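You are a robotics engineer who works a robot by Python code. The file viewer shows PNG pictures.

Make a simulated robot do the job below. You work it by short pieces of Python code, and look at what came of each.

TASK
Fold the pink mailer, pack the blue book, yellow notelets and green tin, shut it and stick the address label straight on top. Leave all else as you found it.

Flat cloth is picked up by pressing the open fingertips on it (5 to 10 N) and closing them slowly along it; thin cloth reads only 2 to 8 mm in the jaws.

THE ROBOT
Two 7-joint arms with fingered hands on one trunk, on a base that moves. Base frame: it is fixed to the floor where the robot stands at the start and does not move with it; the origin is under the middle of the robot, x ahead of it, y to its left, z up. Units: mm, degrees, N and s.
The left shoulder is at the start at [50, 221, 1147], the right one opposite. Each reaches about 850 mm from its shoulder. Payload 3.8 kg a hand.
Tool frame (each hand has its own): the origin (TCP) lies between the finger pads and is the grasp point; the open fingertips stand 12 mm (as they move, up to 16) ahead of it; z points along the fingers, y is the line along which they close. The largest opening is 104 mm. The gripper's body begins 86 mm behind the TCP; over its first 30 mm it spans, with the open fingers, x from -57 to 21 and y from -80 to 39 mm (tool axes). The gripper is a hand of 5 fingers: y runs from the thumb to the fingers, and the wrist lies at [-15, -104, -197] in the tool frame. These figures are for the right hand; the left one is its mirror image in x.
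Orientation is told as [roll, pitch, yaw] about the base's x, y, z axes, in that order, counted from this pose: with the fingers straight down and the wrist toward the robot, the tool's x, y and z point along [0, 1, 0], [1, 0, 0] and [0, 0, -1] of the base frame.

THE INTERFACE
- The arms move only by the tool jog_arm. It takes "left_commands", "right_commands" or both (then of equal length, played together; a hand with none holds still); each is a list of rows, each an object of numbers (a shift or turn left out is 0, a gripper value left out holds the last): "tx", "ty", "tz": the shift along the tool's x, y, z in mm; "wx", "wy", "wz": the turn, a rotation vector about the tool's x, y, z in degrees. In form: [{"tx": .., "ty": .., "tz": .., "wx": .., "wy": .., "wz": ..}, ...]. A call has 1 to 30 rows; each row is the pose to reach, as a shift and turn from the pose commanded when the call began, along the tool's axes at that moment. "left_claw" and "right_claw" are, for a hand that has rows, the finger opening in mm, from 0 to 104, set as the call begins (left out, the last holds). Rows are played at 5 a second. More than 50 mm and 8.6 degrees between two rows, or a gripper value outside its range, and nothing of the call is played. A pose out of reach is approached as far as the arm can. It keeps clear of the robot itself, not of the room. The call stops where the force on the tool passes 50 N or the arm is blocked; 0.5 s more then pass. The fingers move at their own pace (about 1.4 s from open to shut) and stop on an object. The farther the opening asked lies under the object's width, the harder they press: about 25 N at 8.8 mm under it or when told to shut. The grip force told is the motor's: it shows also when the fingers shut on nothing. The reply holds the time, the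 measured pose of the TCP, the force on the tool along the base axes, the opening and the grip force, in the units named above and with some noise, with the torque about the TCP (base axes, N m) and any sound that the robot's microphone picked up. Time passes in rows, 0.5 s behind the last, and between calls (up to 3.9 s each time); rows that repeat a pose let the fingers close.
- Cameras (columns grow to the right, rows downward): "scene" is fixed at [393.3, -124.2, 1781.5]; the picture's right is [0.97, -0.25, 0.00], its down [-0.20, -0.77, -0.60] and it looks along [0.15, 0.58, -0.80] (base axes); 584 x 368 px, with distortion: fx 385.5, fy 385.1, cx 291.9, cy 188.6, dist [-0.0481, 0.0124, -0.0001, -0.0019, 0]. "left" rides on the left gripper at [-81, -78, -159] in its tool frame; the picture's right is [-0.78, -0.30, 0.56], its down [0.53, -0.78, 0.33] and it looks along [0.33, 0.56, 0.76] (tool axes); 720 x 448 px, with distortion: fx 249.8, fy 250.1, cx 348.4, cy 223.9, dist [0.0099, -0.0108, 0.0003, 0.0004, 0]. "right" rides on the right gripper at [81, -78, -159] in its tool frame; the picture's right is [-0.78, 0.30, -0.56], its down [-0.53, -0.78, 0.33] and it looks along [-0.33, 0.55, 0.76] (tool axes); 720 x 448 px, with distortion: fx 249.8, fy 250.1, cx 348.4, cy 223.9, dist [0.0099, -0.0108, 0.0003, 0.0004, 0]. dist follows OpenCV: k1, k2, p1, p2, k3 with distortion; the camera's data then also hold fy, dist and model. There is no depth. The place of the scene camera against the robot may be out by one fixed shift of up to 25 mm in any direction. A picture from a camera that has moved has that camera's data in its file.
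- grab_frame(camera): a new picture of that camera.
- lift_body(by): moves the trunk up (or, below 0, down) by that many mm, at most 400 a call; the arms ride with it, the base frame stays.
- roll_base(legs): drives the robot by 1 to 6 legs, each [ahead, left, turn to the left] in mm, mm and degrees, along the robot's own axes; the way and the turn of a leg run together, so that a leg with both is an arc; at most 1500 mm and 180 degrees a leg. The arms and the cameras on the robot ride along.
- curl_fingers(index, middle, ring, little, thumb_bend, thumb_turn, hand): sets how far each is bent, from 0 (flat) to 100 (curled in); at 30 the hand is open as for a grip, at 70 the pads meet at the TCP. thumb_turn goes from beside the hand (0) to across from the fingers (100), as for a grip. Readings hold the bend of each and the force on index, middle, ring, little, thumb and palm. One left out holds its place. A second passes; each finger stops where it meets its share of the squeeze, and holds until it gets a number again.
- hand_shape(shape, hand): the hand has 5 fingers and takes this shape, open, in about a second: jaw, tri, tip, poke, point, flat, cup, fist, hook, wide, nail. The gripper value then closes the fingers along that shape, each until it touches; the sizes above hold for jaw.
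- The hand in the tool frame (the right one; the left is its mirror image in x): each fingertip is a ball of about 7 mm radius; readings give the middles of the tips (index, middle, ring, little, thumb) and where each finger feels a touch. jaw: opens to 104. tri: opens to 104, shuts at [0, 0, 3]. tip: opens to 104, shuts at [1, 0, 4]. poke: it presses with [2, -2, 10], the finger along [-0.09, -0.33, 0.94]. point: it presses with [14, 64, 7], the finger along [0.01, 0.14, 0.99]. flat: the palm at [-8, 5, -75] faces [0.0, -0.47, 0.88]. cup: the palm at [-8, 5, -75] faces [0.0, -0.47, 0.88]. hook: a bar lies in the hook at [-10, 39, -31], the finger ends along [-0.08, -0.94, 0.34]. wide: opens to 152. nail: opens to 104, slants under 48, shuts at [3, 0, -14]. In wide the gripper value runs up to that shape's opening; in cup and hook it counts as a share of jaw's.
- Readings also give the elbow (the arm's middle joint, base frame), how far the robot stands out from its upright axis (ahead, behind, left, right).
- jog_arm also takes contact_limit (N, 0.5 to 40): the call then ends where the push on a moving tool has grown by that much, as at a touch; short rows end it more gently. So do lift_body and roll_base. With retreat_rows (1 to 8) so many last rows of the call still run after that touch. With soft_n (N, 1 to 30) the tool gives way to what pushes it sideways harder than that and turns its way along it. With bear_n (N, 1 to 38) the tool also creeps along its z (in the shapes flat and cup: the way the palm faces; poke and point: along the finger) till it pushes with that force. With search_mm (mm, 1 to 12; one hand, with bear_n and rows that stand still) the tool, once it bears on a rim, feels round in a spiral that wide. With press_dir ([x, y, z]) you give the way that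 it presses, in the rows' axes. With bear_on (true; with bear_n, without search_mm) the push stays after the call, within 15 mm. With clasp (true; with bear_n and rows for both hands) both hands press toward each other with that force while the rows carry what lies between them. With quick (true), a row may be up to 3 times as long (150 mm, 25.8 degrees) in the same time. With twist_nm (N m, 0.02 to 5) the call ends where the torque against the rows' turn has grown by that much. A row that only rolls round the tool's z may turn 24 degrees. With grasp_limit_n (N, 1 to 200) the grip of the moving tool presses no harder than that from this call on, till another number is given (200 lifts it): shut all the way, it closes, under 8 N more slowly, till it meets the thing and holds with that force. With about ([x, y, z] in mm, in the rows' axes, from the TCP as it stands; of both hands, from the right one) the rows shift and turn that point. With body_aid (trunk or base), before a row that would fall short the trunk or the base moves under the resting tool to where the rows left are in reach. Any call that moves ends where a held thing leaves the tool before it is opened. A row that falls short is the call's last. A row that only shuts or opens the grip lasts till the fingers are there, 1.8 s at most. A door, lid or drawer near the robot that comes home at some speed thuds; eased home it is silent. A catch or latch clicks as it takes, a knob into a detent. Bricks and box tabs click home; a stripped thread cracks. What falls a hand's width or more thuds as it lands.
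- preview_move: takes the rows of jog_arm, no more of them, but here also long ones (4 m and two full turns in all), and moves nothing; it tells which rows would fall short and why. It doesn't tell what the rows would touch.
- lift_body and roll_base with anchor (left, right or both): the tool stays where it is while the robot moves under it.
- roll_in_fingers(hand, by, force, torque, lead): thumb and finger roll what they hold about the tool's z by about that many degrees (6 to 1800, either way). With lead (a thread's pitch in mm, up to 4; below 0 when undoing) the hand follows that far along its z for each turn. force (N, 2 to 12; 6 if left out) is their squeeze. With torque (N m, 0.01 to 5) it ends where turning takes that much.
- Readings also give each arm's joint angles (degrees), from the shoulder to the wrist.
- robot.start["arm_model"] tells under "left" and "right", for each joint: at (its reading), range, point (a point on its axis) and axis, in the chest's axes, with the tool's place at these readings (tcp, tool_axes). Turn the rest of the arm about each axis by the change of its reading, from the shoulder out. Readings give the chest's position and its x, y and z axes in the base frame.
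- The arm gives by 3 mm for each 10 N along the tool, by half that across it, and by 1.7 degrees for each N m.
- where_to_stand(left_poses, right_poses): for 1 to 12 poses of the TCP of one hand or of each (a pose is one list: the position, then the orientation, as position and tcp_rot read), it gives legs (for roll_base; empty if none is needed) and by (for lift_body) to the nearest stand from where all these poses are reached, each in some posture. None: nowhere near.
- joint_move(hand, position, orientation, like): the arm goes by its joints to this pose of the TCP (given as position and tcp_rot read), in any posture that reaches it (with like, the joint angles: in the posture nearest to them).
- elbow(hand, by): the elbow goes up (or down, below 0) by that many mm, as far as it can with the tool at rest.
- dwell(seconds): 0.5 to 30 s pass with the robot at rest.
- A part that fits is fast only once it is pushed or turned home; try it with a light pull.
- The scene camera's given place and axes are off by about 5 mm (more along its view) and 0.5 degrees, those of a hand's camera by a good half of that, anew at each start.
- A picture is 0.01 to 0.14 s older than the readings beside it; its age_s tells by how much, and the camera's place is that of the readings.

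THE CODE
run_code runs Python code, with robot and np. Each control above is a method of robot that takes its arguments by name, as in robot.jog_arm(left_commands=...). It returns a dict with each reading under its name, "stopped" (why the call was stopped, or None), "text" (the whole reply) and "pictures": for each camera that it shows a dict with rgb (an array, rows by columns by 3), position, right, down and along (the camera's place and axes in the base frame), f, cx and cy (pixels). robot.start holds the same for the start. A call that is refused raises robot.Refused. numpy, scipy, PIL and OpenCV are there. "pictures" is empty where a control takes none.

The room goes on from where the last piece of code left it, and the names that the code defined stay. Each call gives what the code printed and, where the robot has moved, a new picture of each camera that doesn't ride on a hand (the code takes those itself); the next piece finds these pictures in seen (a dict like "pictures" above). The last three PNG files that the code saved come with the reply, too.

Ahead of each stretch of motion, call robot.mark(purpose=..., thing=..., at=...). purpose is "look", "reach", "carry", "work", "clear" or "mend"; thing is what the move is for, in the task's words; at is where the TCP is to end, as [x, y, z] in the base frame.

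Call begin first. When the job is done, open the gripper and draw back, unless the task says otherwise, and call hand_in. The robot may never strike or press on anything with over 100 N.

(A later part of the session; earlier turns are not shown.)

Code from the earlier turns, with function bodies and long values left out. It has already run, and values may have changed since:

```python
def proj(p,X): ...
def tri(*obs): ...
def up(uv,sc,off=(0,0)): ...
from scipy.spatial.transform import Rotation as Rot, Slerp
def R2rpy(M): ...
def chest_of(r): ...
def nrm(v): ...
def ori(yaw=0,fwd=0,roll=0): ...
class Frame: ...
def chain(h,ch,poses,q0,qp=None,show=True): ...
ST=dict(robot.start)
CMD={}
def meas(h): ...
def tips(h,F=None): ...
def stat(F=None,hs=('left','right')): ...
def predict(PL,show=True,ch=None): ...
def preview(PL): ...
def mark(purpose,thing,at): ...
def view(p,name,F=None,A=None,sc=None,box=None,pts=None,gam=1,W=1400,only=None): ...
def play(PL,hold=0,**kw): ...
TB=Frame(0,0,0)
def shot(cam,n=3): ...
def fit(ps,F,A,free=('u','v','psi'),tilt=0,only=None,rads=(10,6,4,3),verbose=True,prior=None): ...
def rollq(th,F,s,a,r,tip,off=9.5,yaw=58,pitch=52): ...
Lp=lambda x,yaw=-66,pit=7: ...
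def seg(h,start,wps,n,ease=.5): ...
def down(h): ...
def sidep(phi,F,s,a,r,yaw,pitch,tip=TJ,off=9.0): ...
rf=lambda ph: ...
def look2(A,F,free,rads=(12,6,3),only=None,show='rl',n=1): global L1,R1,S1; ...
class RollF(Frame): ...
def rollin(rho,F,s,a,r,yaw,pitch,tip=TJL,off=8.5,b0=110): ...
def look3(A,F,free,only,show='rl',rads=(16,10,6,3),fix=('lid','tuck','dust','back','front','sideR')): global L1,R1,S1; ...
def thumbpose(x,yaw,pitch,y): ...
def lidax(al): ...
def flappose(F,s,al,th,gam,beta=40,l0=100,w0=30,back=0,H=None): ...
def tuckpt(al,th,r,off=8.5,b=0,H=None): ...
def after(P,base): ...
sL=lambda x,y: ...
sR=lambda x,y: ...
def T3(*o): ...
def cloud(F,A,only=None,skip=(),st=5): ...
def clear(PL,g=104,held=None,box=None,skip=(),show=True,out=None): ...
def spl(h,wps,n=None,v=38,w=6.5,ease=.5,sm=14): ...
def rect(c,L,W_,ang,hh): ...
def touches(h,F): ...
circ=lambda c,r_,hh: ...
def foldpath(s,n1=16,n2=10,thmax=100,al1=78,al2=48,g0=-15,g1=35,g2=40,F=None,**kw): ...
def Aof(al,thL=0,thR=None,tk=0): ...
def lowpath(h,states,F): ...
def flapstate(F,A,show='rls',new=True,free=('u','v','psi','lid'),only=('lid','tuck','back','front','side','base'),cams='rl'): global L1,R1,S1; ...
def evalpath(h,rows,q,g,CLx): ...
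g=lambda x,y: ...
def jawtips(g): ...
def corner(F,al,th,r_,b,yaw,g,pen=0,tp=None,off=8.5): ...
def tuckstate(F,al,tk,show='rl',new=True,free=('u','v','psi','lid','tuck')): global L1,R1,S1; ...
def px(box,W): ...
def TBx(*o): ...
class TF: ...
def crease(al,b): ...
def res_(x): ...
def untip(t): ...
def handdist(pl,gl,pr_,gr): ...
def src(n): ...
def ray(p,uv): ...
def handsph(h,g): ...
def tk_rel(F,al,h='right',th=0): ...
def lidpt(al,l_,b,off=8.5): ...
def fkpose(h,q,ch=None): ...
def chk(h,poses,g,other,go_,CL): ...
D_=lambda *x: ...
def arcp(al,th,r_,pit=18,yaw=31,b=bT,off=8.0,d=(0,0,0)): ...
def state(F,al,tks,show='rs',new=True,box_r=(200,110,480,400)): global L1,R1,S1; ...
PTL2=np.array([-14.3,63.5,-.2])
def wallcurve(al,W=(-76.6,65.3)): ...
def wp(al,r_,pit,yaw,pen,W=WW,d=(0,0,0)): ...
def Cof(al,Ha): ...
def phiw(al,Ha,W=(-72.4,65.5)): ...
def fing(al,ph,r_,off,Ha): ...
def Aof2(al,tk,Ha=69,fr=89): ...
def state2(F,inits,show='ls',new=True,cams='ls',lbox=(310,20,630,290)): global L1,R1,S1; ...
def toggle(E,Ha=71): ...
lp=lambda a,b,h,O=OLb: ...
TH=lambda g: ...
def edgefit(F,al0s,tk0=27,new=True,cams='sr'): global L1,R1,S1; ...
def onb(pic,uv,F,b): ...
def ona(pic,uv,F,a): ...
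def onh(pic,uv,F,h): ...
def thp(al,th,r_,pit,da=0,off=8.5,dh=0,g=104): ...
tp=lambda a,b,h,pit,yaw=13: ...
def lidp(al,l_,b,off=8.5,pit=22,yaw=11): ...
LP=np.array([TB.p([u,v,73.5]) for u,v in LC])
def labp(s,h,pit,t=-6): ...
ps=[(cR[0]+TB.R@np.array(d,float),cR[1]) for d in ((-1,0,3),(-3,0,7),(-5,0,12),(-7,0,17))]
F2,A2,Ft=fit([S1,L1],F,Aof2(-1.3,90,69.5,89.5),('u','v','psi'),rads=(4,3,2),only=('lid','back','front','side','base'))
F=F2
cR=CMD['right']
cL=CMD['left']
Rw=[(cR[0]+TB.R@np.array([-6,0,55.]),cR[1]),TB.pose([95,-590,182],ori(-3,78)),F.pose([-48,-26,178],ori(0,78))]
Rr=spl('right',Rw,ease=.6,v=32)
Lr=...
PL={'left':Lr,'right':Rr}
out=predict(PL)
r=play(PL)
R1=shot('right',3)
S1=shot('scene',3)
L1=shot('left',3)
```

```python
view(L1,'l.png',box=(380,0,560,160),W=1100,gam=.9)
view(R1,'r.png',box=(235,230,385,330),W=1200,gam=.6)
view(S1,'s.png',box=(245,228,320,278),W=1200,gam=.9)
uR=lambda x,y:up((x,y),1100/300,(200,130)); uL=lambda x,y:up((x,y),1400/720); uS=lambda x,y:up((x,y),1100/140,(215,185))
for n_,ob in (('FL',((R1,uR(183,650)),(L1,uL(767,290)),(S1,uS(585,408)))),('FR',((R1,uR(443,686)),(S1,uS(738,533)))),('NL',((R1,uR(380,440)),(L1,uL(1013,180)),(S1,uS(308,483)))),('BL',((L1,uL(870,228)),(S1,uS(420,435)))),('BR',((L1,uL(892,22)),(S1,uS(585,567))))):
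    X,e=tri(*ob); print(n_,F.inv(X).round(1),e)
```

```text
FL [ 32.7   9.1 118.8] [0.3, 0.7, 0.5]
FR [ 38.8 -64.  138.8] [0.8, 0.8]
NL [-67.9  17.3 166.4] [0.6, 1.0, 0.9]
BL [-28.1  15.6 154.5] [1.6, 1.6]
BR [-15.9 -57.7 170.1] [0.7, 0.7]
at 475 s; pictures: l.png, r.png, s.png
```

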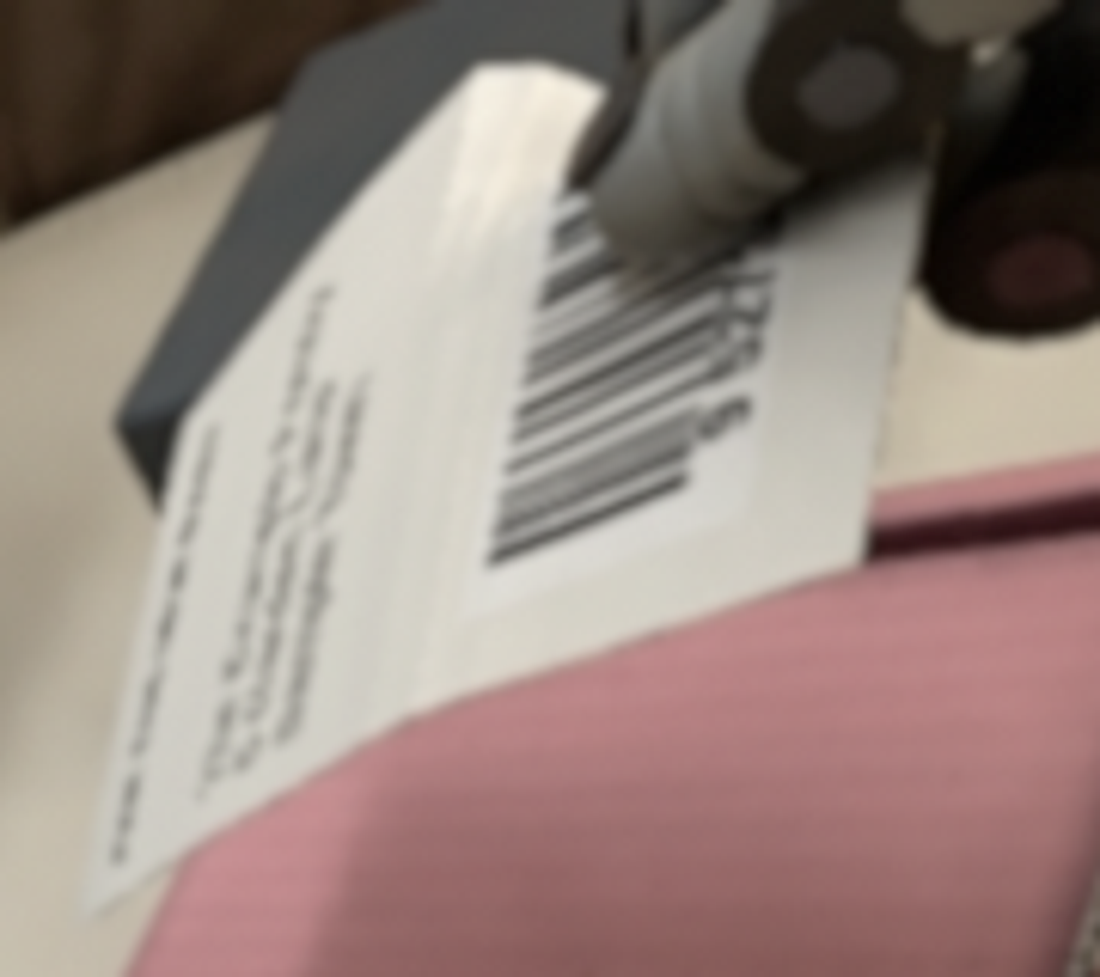

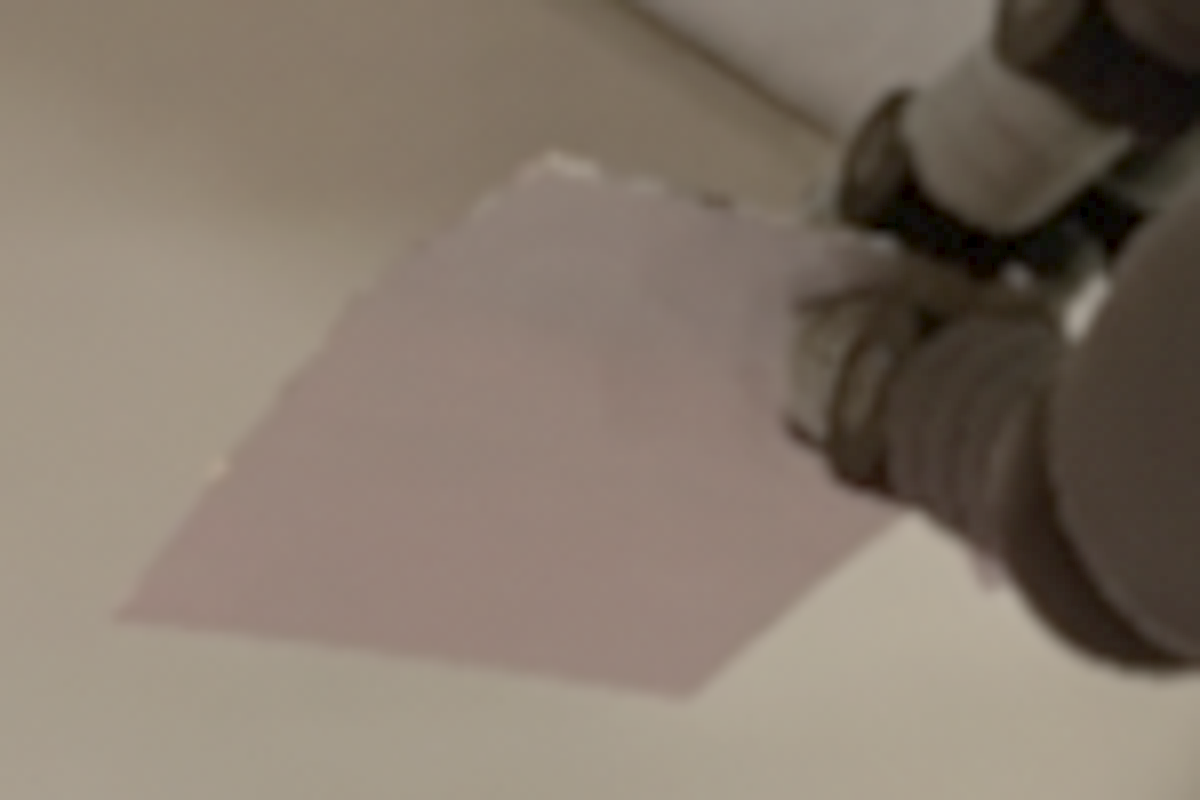

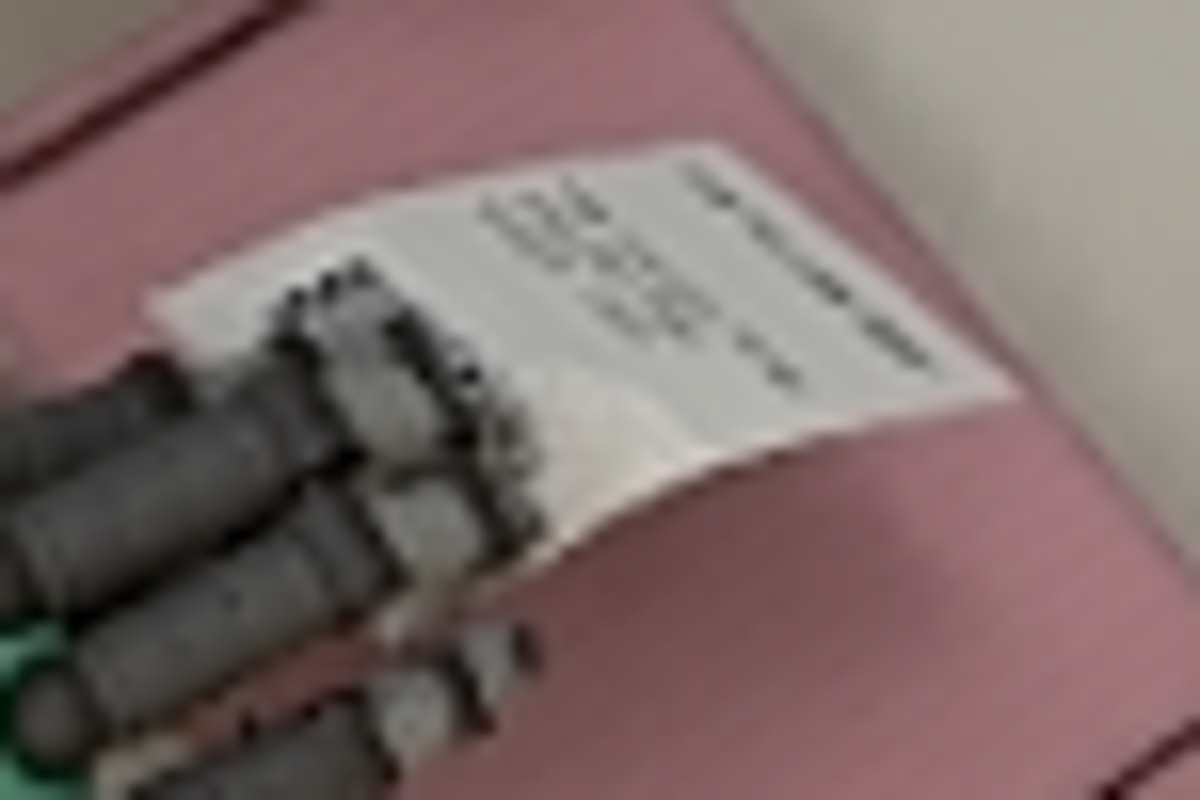

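```python
FL_,FR_,NL_=np.array([32.7,9.1,118.8]),np.array([38.8,-64,138.8]),np.array([-67.9,17.3,166.4])
w=nrm(FL_-FR_); s_v=nrm(FL_-NL_); w=nrm(w-0.5*(w@s_v)*s_v)
mR=meas('right'); pT=F.inv(mR[0]); RT=F.R.T@mR[1]
axr=np.cross(w,[0,1,0]); Q=Rot.from_rotvec(nrm(axr)*np.arcsin(np.linalg.norm(axr))).as_matrix()
print('rot',Rot.from_matrix(Q).as_rotvec(degrees=True).round(1))
farT=RT.T@((FL_+FR_)/2-pT); print('far mid in tool',farT.round(1))
Rnew=Rot.from_rotvec(np.radians([0,5.5,0])).as_matrix()@Q@RT; print('z',Rnew[:,2].round(2),'rpy',R2rpy(Rnew).round(1),'far rel',(Rnew@farT).round(1))
hov=F.pose(np.array([58,-20,80.])-Rnew@farT,Rnew); print('tcp',F.inv(hov[0]).round(1))
Rr=spl('right',[hov],n=7,ease=.8); Lr=spl('left',[F.pose([52,30,118],ori(-42,9),PTL2)],n=7,ease=.8)
PL={'left':Lr,'right':Rr}; out=predict(PL); print([handdist(a,'pt',b,0) for a,b in zip(Lr,Rr)])
lay=(hov[0]+F.R@np.array([-6,0,-30.]),hov[1]); print('lay',F.inv(lay[0]).round(1))
CLb_=cloud(F,Aof2(-1,90,69.5,89.5),st=3); pLp=F.pose([44,-20,73],ori(-42,10),PTL2)
chk('right',[hov,lay],0,pLp,'pt',CLb_); chk('right',[lay],16,pLp,'pt',CLb_)
chain('right',chest_of(ST),[('lay',lay),('out',(lay[0]+F.R@np.array([-50,0,10.]),lay[1]))],out['right'][0][-1]);
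```

```text
rot [15.7  0.  -3.9]
far mid in tool [ -1.  -29.5  93.8]
z [ 0.95 -0.01 -0.3 ] rpy [ 40.9 -66.7 -44. ] far rel [ 81.    6.1 -55.5]
tcp [-23.  -26.1 135.5]
pred left 7 rows; err 0.0 q [ 46  14 -24  88  54 -79 -32] elb [-251. -205.  159.] elb v -205.0 -195.0 wr v max -202.0 wr [  51. -233.  286.]
pred right 7 rows; err 0.0 q [  37   15  -75   97  -77 -102  101] elb [-135. -748.  118.] elb v -776.0 -748.0 wr v max -420.0 wr [-123. -420.   95.]
[np.float64(108.0), np.float64(105.0), np.float64(97.0), np.float64(87.0), np.float64(78.0), np.float64(71.0), np.float64(68.0)]
lay [-29.  -26.1 105.5]
0 tcp [-23. -26. 135.] box 40 20 front hand 26.0 min h 50 max v -309
1 tcp [-29. -26. 105.] box 13 20 front hand 33.0 min h 20 max v -309
0 tcp [-29. -26. 105.] box 11 20 front hand 31.0 min h 20 max v -309
lay        [  35   14  -76   93  -78 -103  106] err 0/0 elb [-144. -745.  113.] wr [-129. -420.   65.]
out        [  33   14  -80   98  -83 -108  101] err 0/0 elb [-158. -745.  106.] wr [-179. -418.   75.]
at 475 s; pictures: none, as the robot has not moved
```

```python
mark('carry','address label',lay[0])
r=play(PL); print(r['stopped'])
stat(F); touches('right',F)
R1=shot('right',4); S1=shot('scene',5); L1=shot('left',4)
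mR=meas('right'); pred=lambda X:mR[0]+mR[1]@(RT.T@(X-pT))
PP=np.array([pred(x) for x in (FL_,FR_,NL_)]); print(F.inv(PP).round(1))
view(R1,'r.png',box=(220,230,400,360),W=1260,gam=.6,pts=PP)
view(L1,'l.png',box=(360,30,560,190),W=1200,gam=.9,pts=PP)
view(S1,'s.png',box=(240,222,330,292),W=1260,gam=.9,pts=PP);
```

```text
right off 3.1 mm 0.5 deg, force 0.7
None
t 476.9 base [64.3, -1.7, 41.4] chest [70.9, 6.1, 1151.7]
left tcp [ 14.7  83.  107.9] rpy [  0.   -8.9 -41.9] F [ 0.  -0.2 -0.2] gap 96.0 point ff [0.0, 0.1, 0.0, 0.0, 0.1, 0.1]
   idx [ 51.   31.2 117.7] thumb [ 23.3  53.1 139.3] q [ 46  14 -24  88  54 -79 -32] elbT [-251. -206.  158.]
right tcp [-25.7 -25.5 134. ] rpy [ 39.6 -66.8 -42.7] F [-0.1 -0.4 -0.6] gap 0.0 jaw ff [6.2, 2.1, 0.1, 0.0, 7.9, 0.0]
   idx [-19.8 -19.5 136.1] thumb [-25.4 -22.9 126.6] q [  34   15  -73   98  -79 -100  100] elbT [-149. -747.  112.]
tcp [-25.7 -25.5 134. ]
[-21.8 -20.9 132.4] [-2.5 -3.6 -0.7] 6.2
[-22.8 -32.  131.5] [ 4.5 -3.6 -0.7] 2.1
[-22.8 -22.9 131.9] [1.6 5.6 0.9] 7.9
[[ 54.5  18.4  78.1]
 [ 55.6 -57.7  78.1]
 [-40.4  20.3 136.9]]
at 477 s; pictures: scene, r.png, l.png, s.png
```

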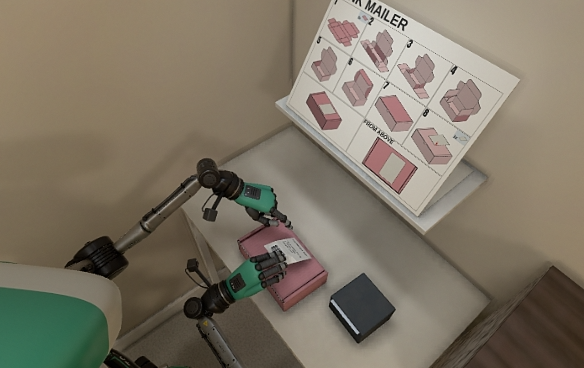

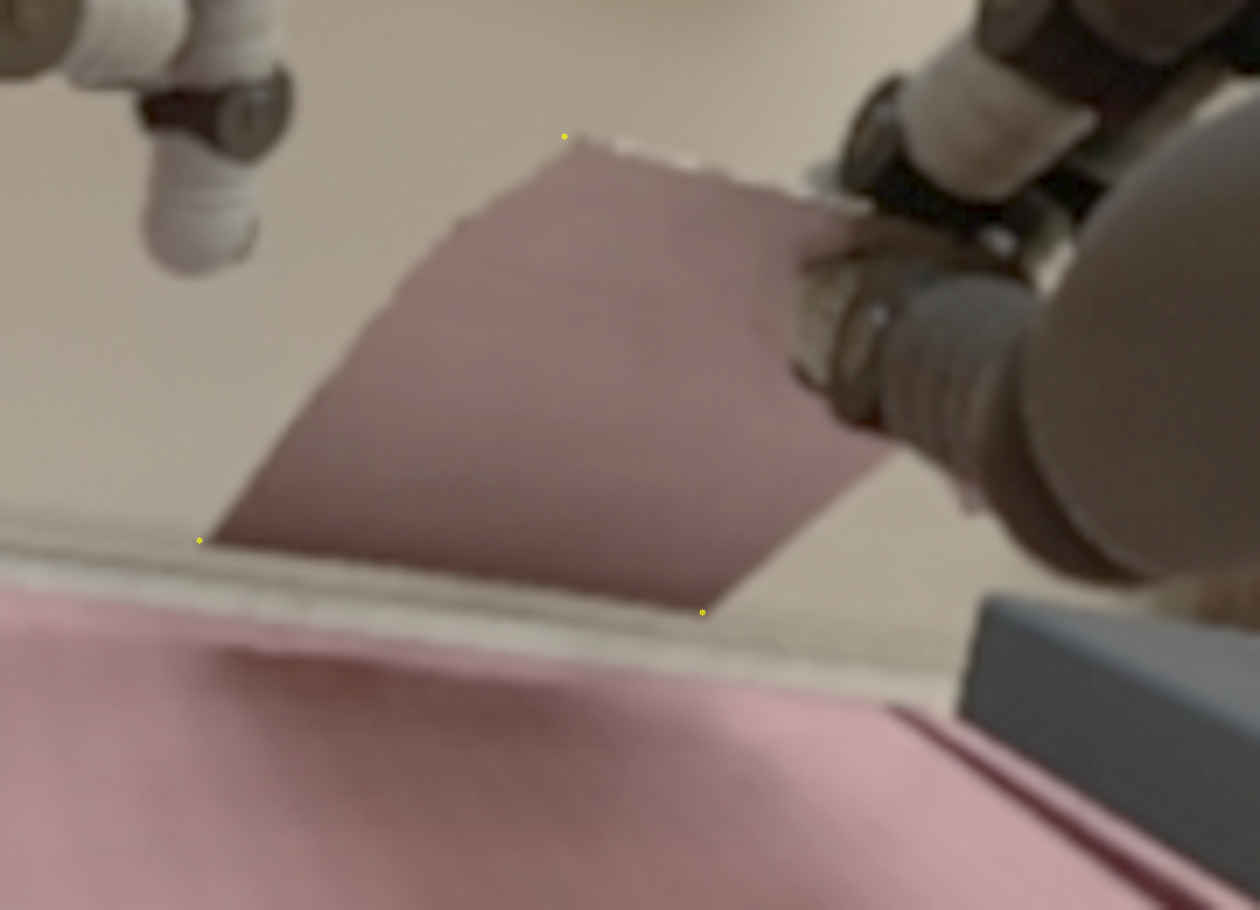

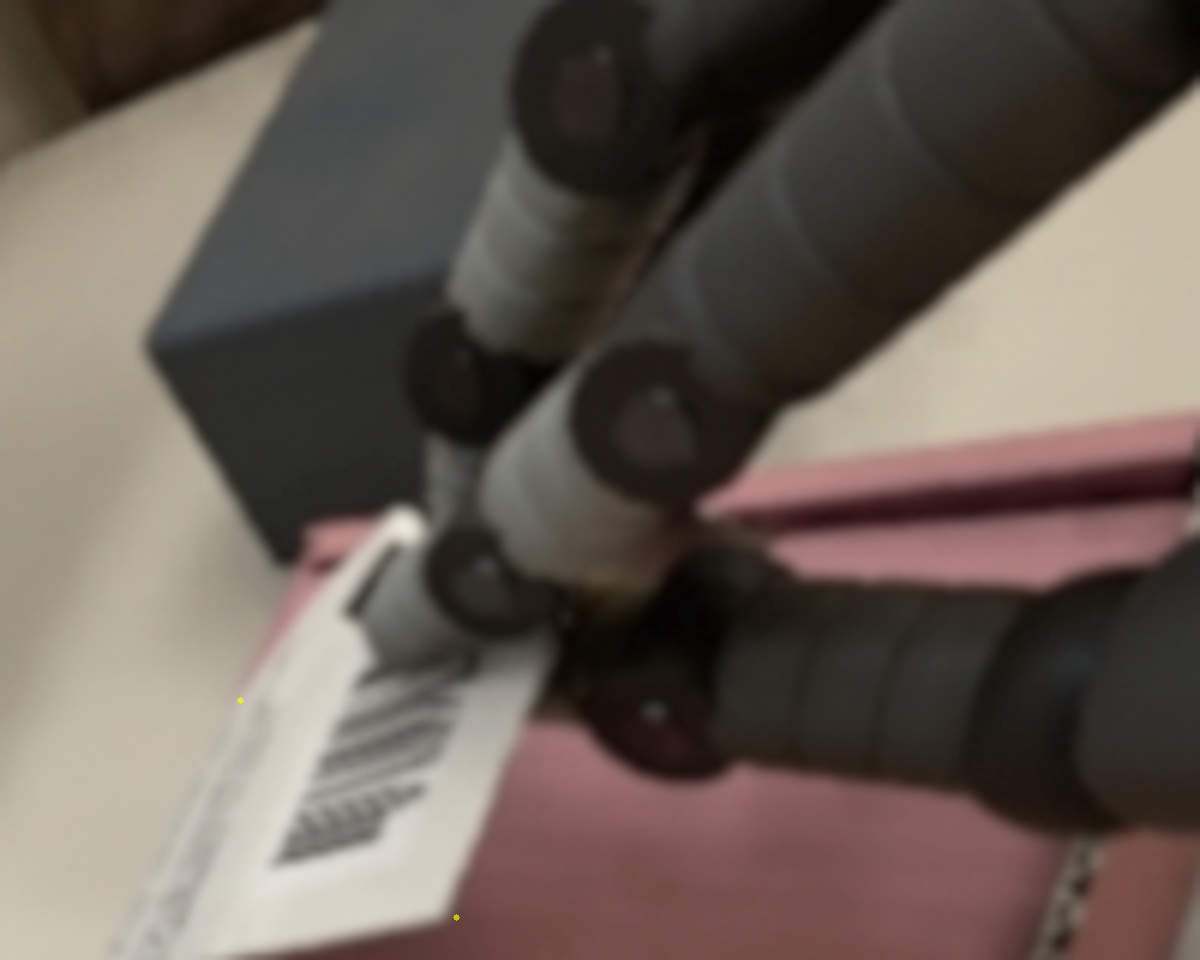

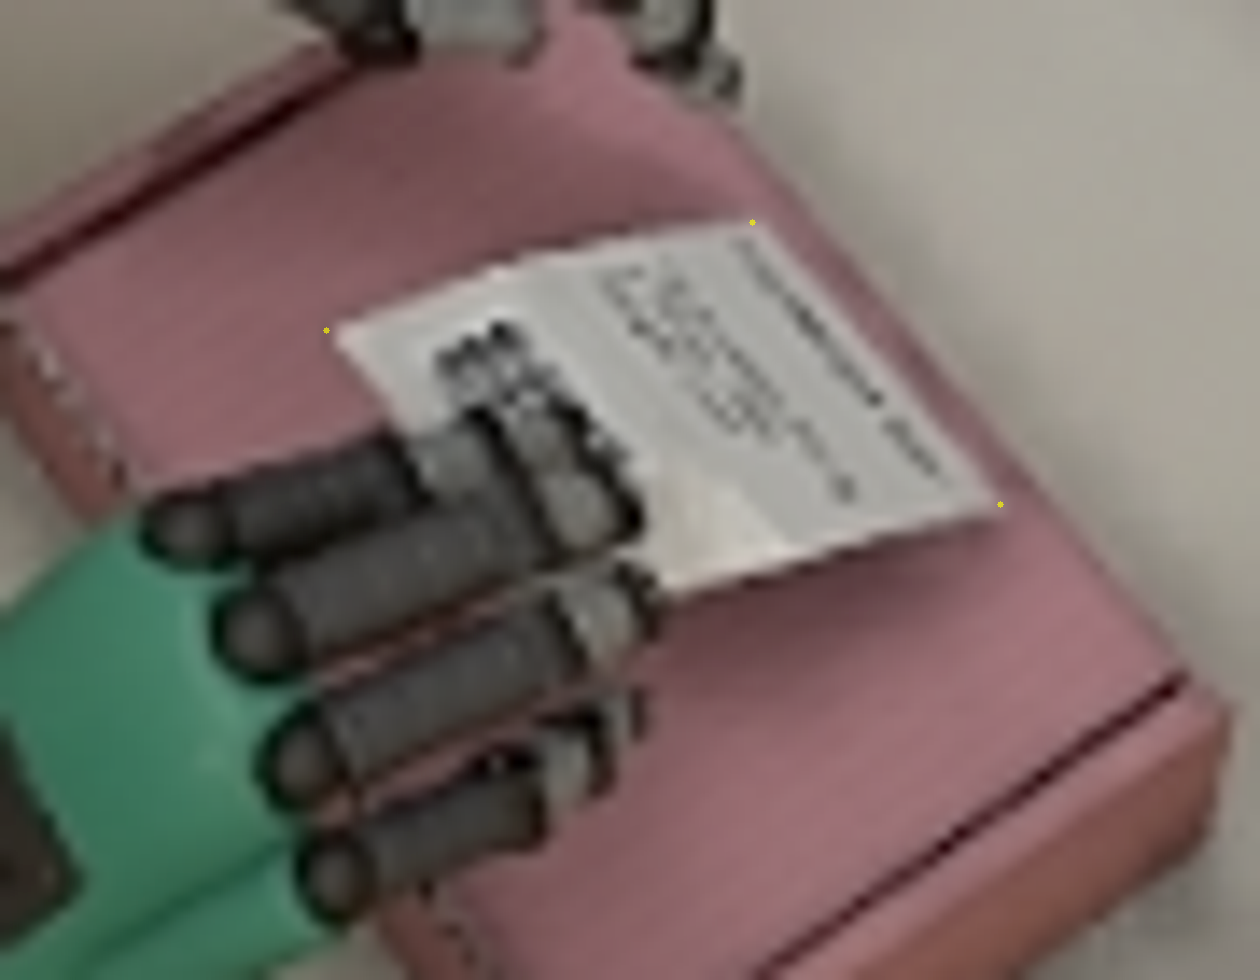

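```python
from scipy.ndimage import map_coordinates, gaussian_filter
def edgeline(pic,F,A_,B_,rad=2.5,n=25,ch=None,sign=0,mode='grad'):
    im=pic['rgb'].astype(float); g=im@np.array(ch if ch is not None else [.33,.34,.33]); g=gaussian_filter(g,.5)
    P_=np.linspace(np.array(A_,float),np.array(B_,float),n); uv=proj(pic,P_@F.R.T+F.o); t=nrm(uv[-1]-uv[0]); nn=np.array([-t[1],t[0]]); s=np.arange(-rad,rad+.01,.05); out=[]
    for x,q_ in zip(P_,uv):
        pr=np.mean([map_coordinates(g,[(q_[1]+k*t[1]+s*nn[1]),(q_[0]+k*t[0]+s*nn[0])],order=3) for k in (-.7,0,.7)],0)
        d=np.gradient(pr) if mode=='grad' else -pr; d=np.abs(d) if (sign==0 and mode=='grad') else (d*sign if sign else d)
        j=d.argmax(); out.append(onh(pic,q_+s[j]*nn,F,x[2]) if False else (lambda o,dd:F.inv(o)+(dd@F.R)*(x[2]-F.inv(o)[2])/(dd@F.R)[2])(*ray(pic,q_+s[j]*nn)))
    X=np.array(out)[:,:2]
    for it in range(2):
        c=X.mean(0); v=np.linalg.svd(X-c)[2][0]; rs=(X-c)@np.array([-v[1],v[0]]); keep=np.abs(rs)<max(.5,2*rs.std()); X=X[keep]
    ang=(np.degrees(np.arctan2(v[1],v[0]))+45)%90-45
    return round(ang,2),c.round(1).tolist(),round(rs.std(),2)
GCH=[0,1,0]
for nm,pic in (('scene',S1),):
    print('label far',edgeline(pic,F,(55,13,78),(55.5,-53,78),ch=GCH))
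    print('box back',edgeline(pic,F,(70,25,66),(70,-95,66),ch=[1,-1,0]))
    print('gap R',edgeline(pic,F,(-60,-99,65),(60,-99,65),mode='dark'))
    print('gap L',edgeline(pic,F,(-60,99,65),(20,99,65),mode='dark'))
    print('bottom R',edgeline(pic,F,(-62,-111,1),(62,-111,1),ch=[1,-1,0]))
uS=lambda x,y:up((x,y),14,(240,222)); uR=lambda x,y:up((x,y),7,(220,230)); uL=lambda x,y:up((x,y),6,(360,30))
for n_,ob in (('FL',((R1,uR(206,543)),(S1,uS(755,220)))),('FR',((R1,uR(706,614)),(S1,uS(1003,506)))),('NL',((R1,uR(576,137)),(L1,uL(449,914)),(S1,uS(330,333))))):
    X,e=tri(*ob); print(n_,F.inv(X).round(1),e)
view(L1,'l.png',box=(330,100,560,330),W=1100,gam=.9,pts=PP);
```

```text
label far (np.float64(1.15), [55.9, -20.7], np.float64(1.56))
box back (np.float64(-0.95), [68.5, -35.0], np.float64(0.26))
gap R (np.float64(-0.48), [-0.1, -100.9], np.float64(0.12))
gap L (np.float64(-0.51), [-23.2, 100.0], np.float64(0.1))
bottom R (np.float64(-0.49), [-2.6, -110.2], np.float64(0.25))
FL [54.9 17.9 78.2] [0.6, 0.6]
FR [ 55.8 -58.3  78. ] [0.1, 0.1]
NL [-39.9  19.5 137. ] [0.5, 0.7, 0.3]
at 477 s; pictures: l.png
```

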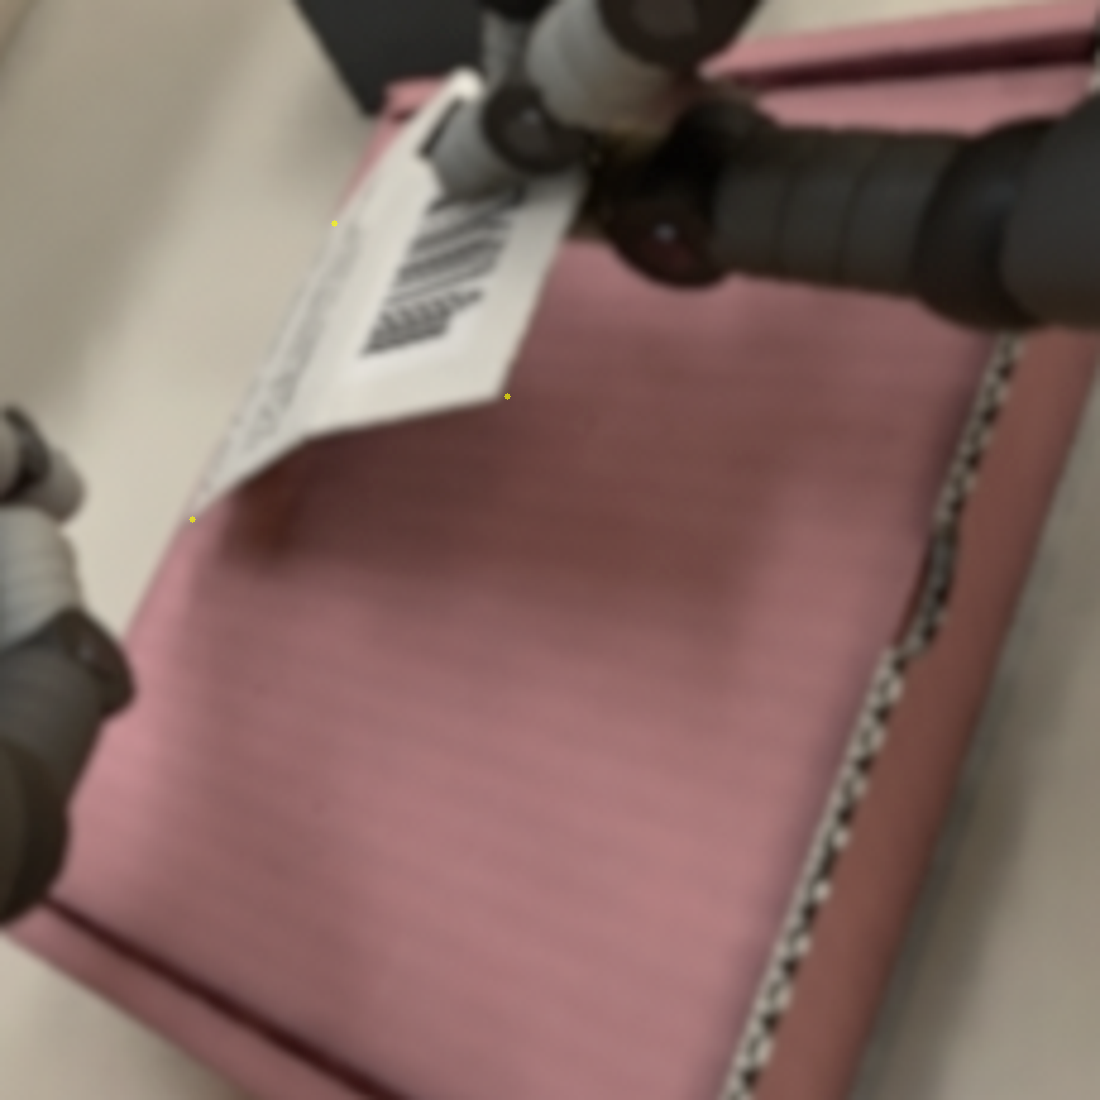

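```python
print('label far',edgeline(S1,F,(55,13,78),(55.7,-53,78),ch=[0,1,0],rad=1.3,sign=0))
mR=meas('right'); cR=CMD['right']; pT2=F.inv(mR[0]); print(pT2.round(1),F.inv(cR[0]).round(1))
Qy=Rot.from_rotvec(np.radians([0,0,-0.7])).as_matrix()
def rp(da,dh): return (cR[0]+F.R@np.array([da,0.9,dh]),Qy@cR[1])
Rr=[rp(1.8,-4),rp(2.6,-9),rp(2.0,-13),rp(-1.8,-18),rp(-4.6,-23),rp(-6.6,-27.5),rp(-7.6,-30.5)]
Lr=spl('left',[F.pose([50,-8,108],ori(-42,10),PTL2),F.pose([46,-20,90],ori(-42,10),PTL2)],n=7,ease=.7,sm=6)
PL={'left':Lr,'right':Rr}; out=predict(PL); print([handdist(a,'pt',b,0) for a,b in zip(Lr,Rr)],[F.inv(p[0]+p[1]@PTL2).round().tolist() for p in Lr])
mark('carry','address label',Rr[-1][0])
r=play(PL); print(r['stopped'])
stat(F); touches('right',F)
R1=shot('right',4); S1=shot('scene',5); L1=shot('left',4)
TGT=np.array([F.p([a,b,66.2]) for a,b in ((58,17.5),(57.3,-58.5))])
view(R1,'r.png',box=(200,200,420,360),W=1260,gam=.6,pts=TGT)
view(L1,'l.png',box=(290,120,560,330),W=1200,gam=.9,pts=TGT)
view(S1,'s.png',box=(240,222,330,292),W=1260,gam=.9,pts=TGT);
```

```text
label far (np.float64(0.36), [56.5, -22.1], np.float64(0.2))
[-25.7 -25.5 134. ] [-25.7 -25.5 134. ]
pred left 7 rows; err 0.0 q [ 41  11 -28  91  49 -74 -29] elb [-263. -225.  141.] elb v -225.0 -207.0 wr v max -238.0 wr [  41. -281.  255.]
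pred right 7 rows; err 0.0 q [  33   13  -74   92  -81 -102  104] elb [-156. -742.  106.] elb v -744.0 -742.0 wr v max -416.0 wr [-134. -416.   64.]
[np.float64(62.0), np.float64(56.0), np.float64(47.0), np.float64(40.0), np.float64(34.0), np.float64(32.0), np.float64(30.0)] [[52.0, 25.0, 117.0], [51.0, 17.0, 115.0], [51.0, 7.0, 112.0], [50.0, -5.0, 107.0], [48.0, -12.0, 100.0], [47.0, -17.0, 94.0], [46.0, -20.0, 90.0]]
  left off 2.6 mm 0.2 deg, force 0.8
  right off 1.6 mm 0.5 deg, force 0.5
None
t 478.5 base [64.3, -1.7, 41.4] chest [70.5, 7.1, 1151.1]
left tcp [ 8.1 30.  79. ] rpy [ -0.1  -9.8 -41.9] F [ 0.6 -0.4  0.4] gap 96.0 point ff [0.1, 0.0, 0.1, 0.0, 0.0, 0.0]
   idx [ 44.3 -21.7  89.7] thumb [ 16.3   0.4 110.8] q [ 43  14 -31  91  52 -72 -27] elbT [-259. -215.  146.]
right tcp [-32.9 -23.3 104.3] rpy [ 40.8 -66.8 -44.3] F [ 0.1  0.5 -0.2] gap 0.0 jaw ff [6.1, 2.1, 0.0, 0.0, 8.0, 0.0]
   idx [-27.  -17.3 106.5] thumb [-32.6 -20.7  96.9] q [ 30  12 -71  92 -84 -99 104] elbT [-169. -743.   98.]
tcp [-32.9 -23.3 104.3]
[-29.3 -19.  102.3] [-2.9 -4.  -0.9] 6.1
[-30.  -30.6 101.4] [ 3.7 -3.7 -0.5] 2.1
[-30.3 -21.2 101.9] [1.  5.3 0.7] 8.0
at 479 s; pictures: scene, r.png, l.png, s.png
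```

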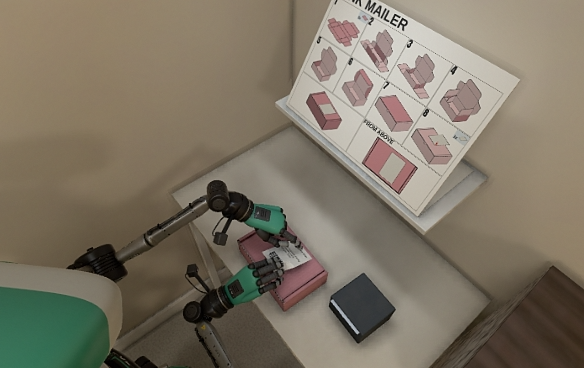

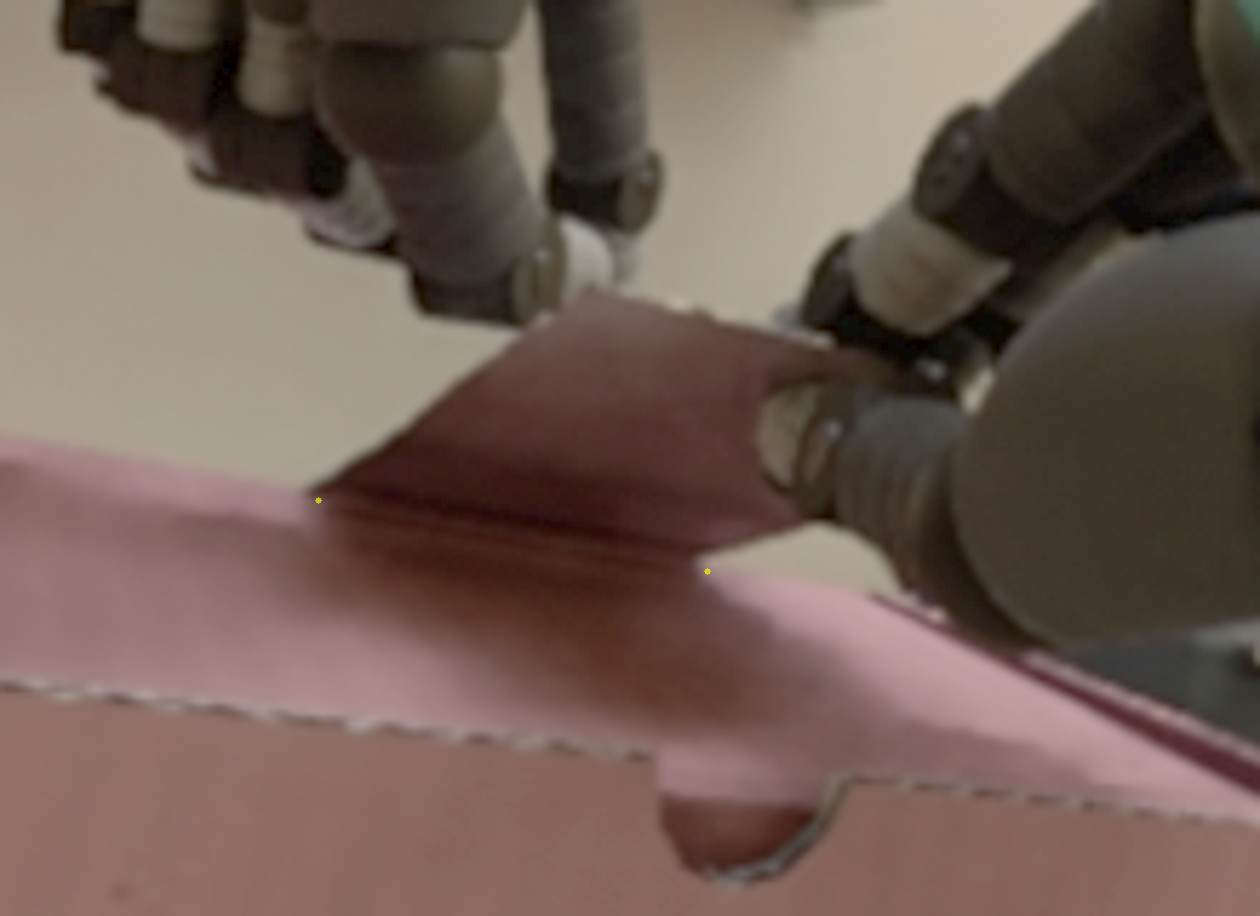

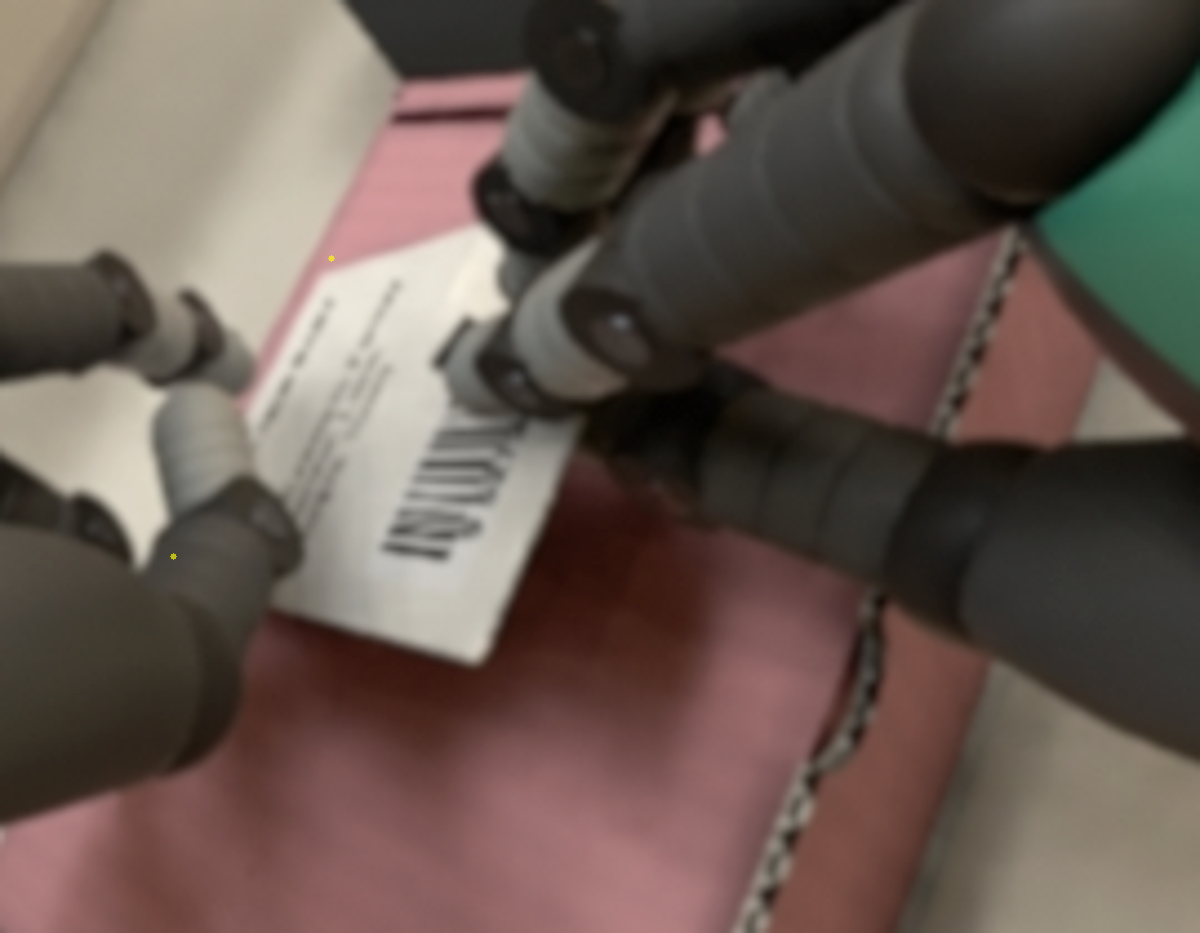

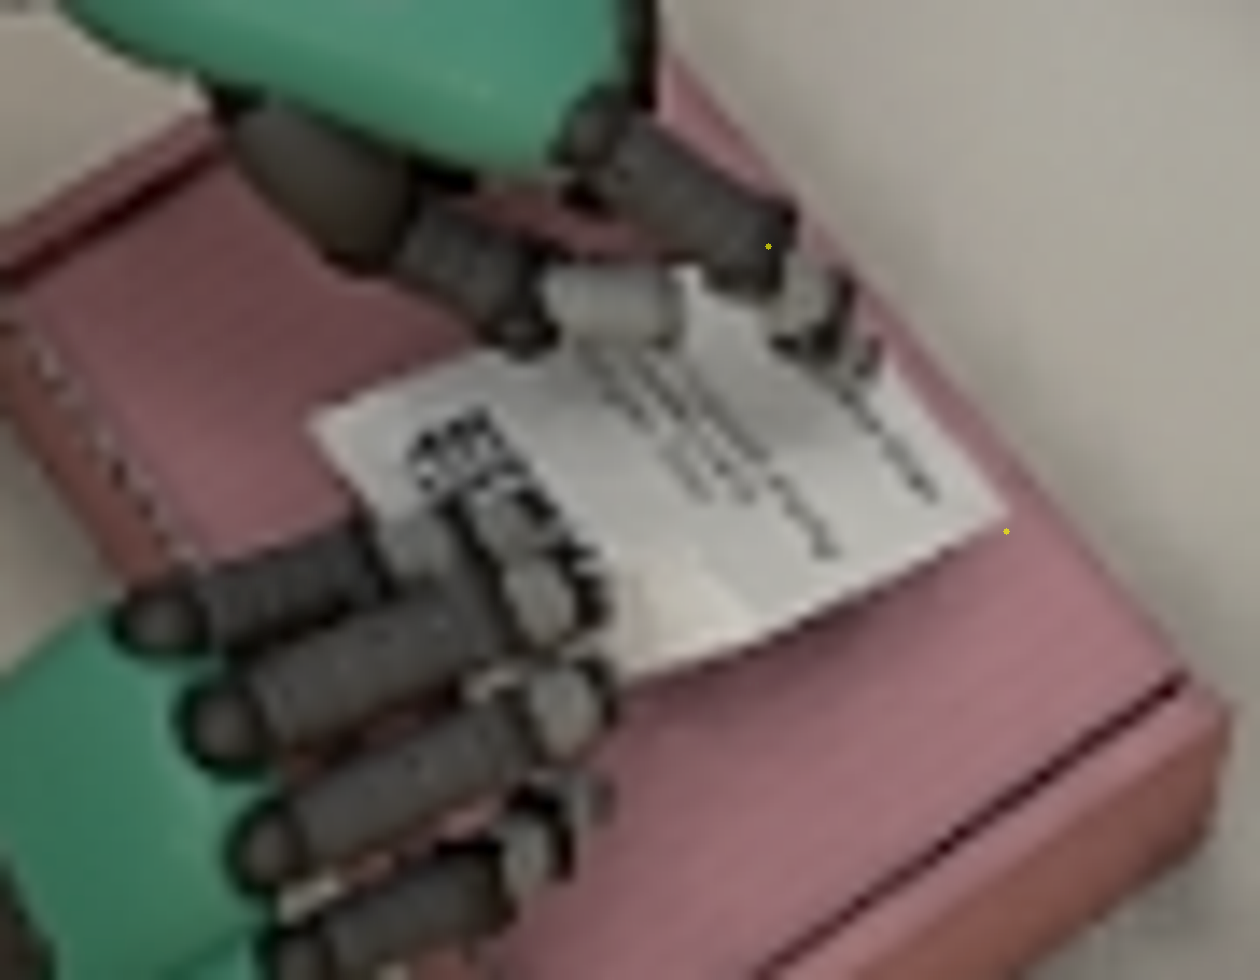

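```python
import inspect
stat(F)
```

```text
t 478.5 base [64.3, -1.7, 41.4] chest [70.5, 7.1, 1151.1]
left tcp [ 8.1 30.  79. ] rpy [ -0.1  -9.8 -41.9] F [ 0.6 -0.4  0.4] gap 96.0 point ff [0.1, 0.0, 0.1, 0.0, 0.0, 0.0]
   idx [ 44.3 -21.7  89.7] thumb [ 16.3   0.4 110.8] q [ 43  14 -31  91  52 -72 -27] elbT [-259. -215.  146.]
right tcp [-32.9 -23.3 104.3] rpy [ 40.8 -66.8 -44.3] F [ 0.1  0.5 -0.2] gap 0.0 jaw ff [6.1, 2.1, 0.0, 0.0, 8.0, 0.0]
   idx [-27.  -17.3 106.5] thumb [-32.6 -20.7  96.9] q [ 30  12 -71  92 -84 -99 104] elbT [-169. -743.   98.]
at 479 s; pictures: none, as the robot has not moved
```

```python
S1=shot('scene',6); L1=shot('left'); R1=shot('right')
c=proj(S1,np.array([F.p([0,0,66])]))[0]; print(c)
pts=[F.p(x) for x in [(-67,97,63.5),(-67,-97,63.5),(68.5,97,66),(68.5,-97,66),(48,-19,66)]]
view(S1,'s.png',box=(int(c[0]-70),int(c[1]-55),int(c[0]+70),int(c[1]+55)),pts=pts)
view(L1,'l.png',pts=pts); view(R1,'r.png',pts=pts)
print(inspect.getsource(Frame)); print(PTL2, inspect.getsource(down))
```

```text
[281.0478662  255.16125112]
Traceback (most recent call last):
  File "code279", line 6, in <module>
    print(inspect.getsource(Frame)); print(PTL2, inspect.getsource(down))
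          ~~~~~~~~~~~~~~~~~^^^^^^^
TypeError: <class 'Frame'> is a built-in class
at 479 s; pictures: s.png, l.png, r.png
```

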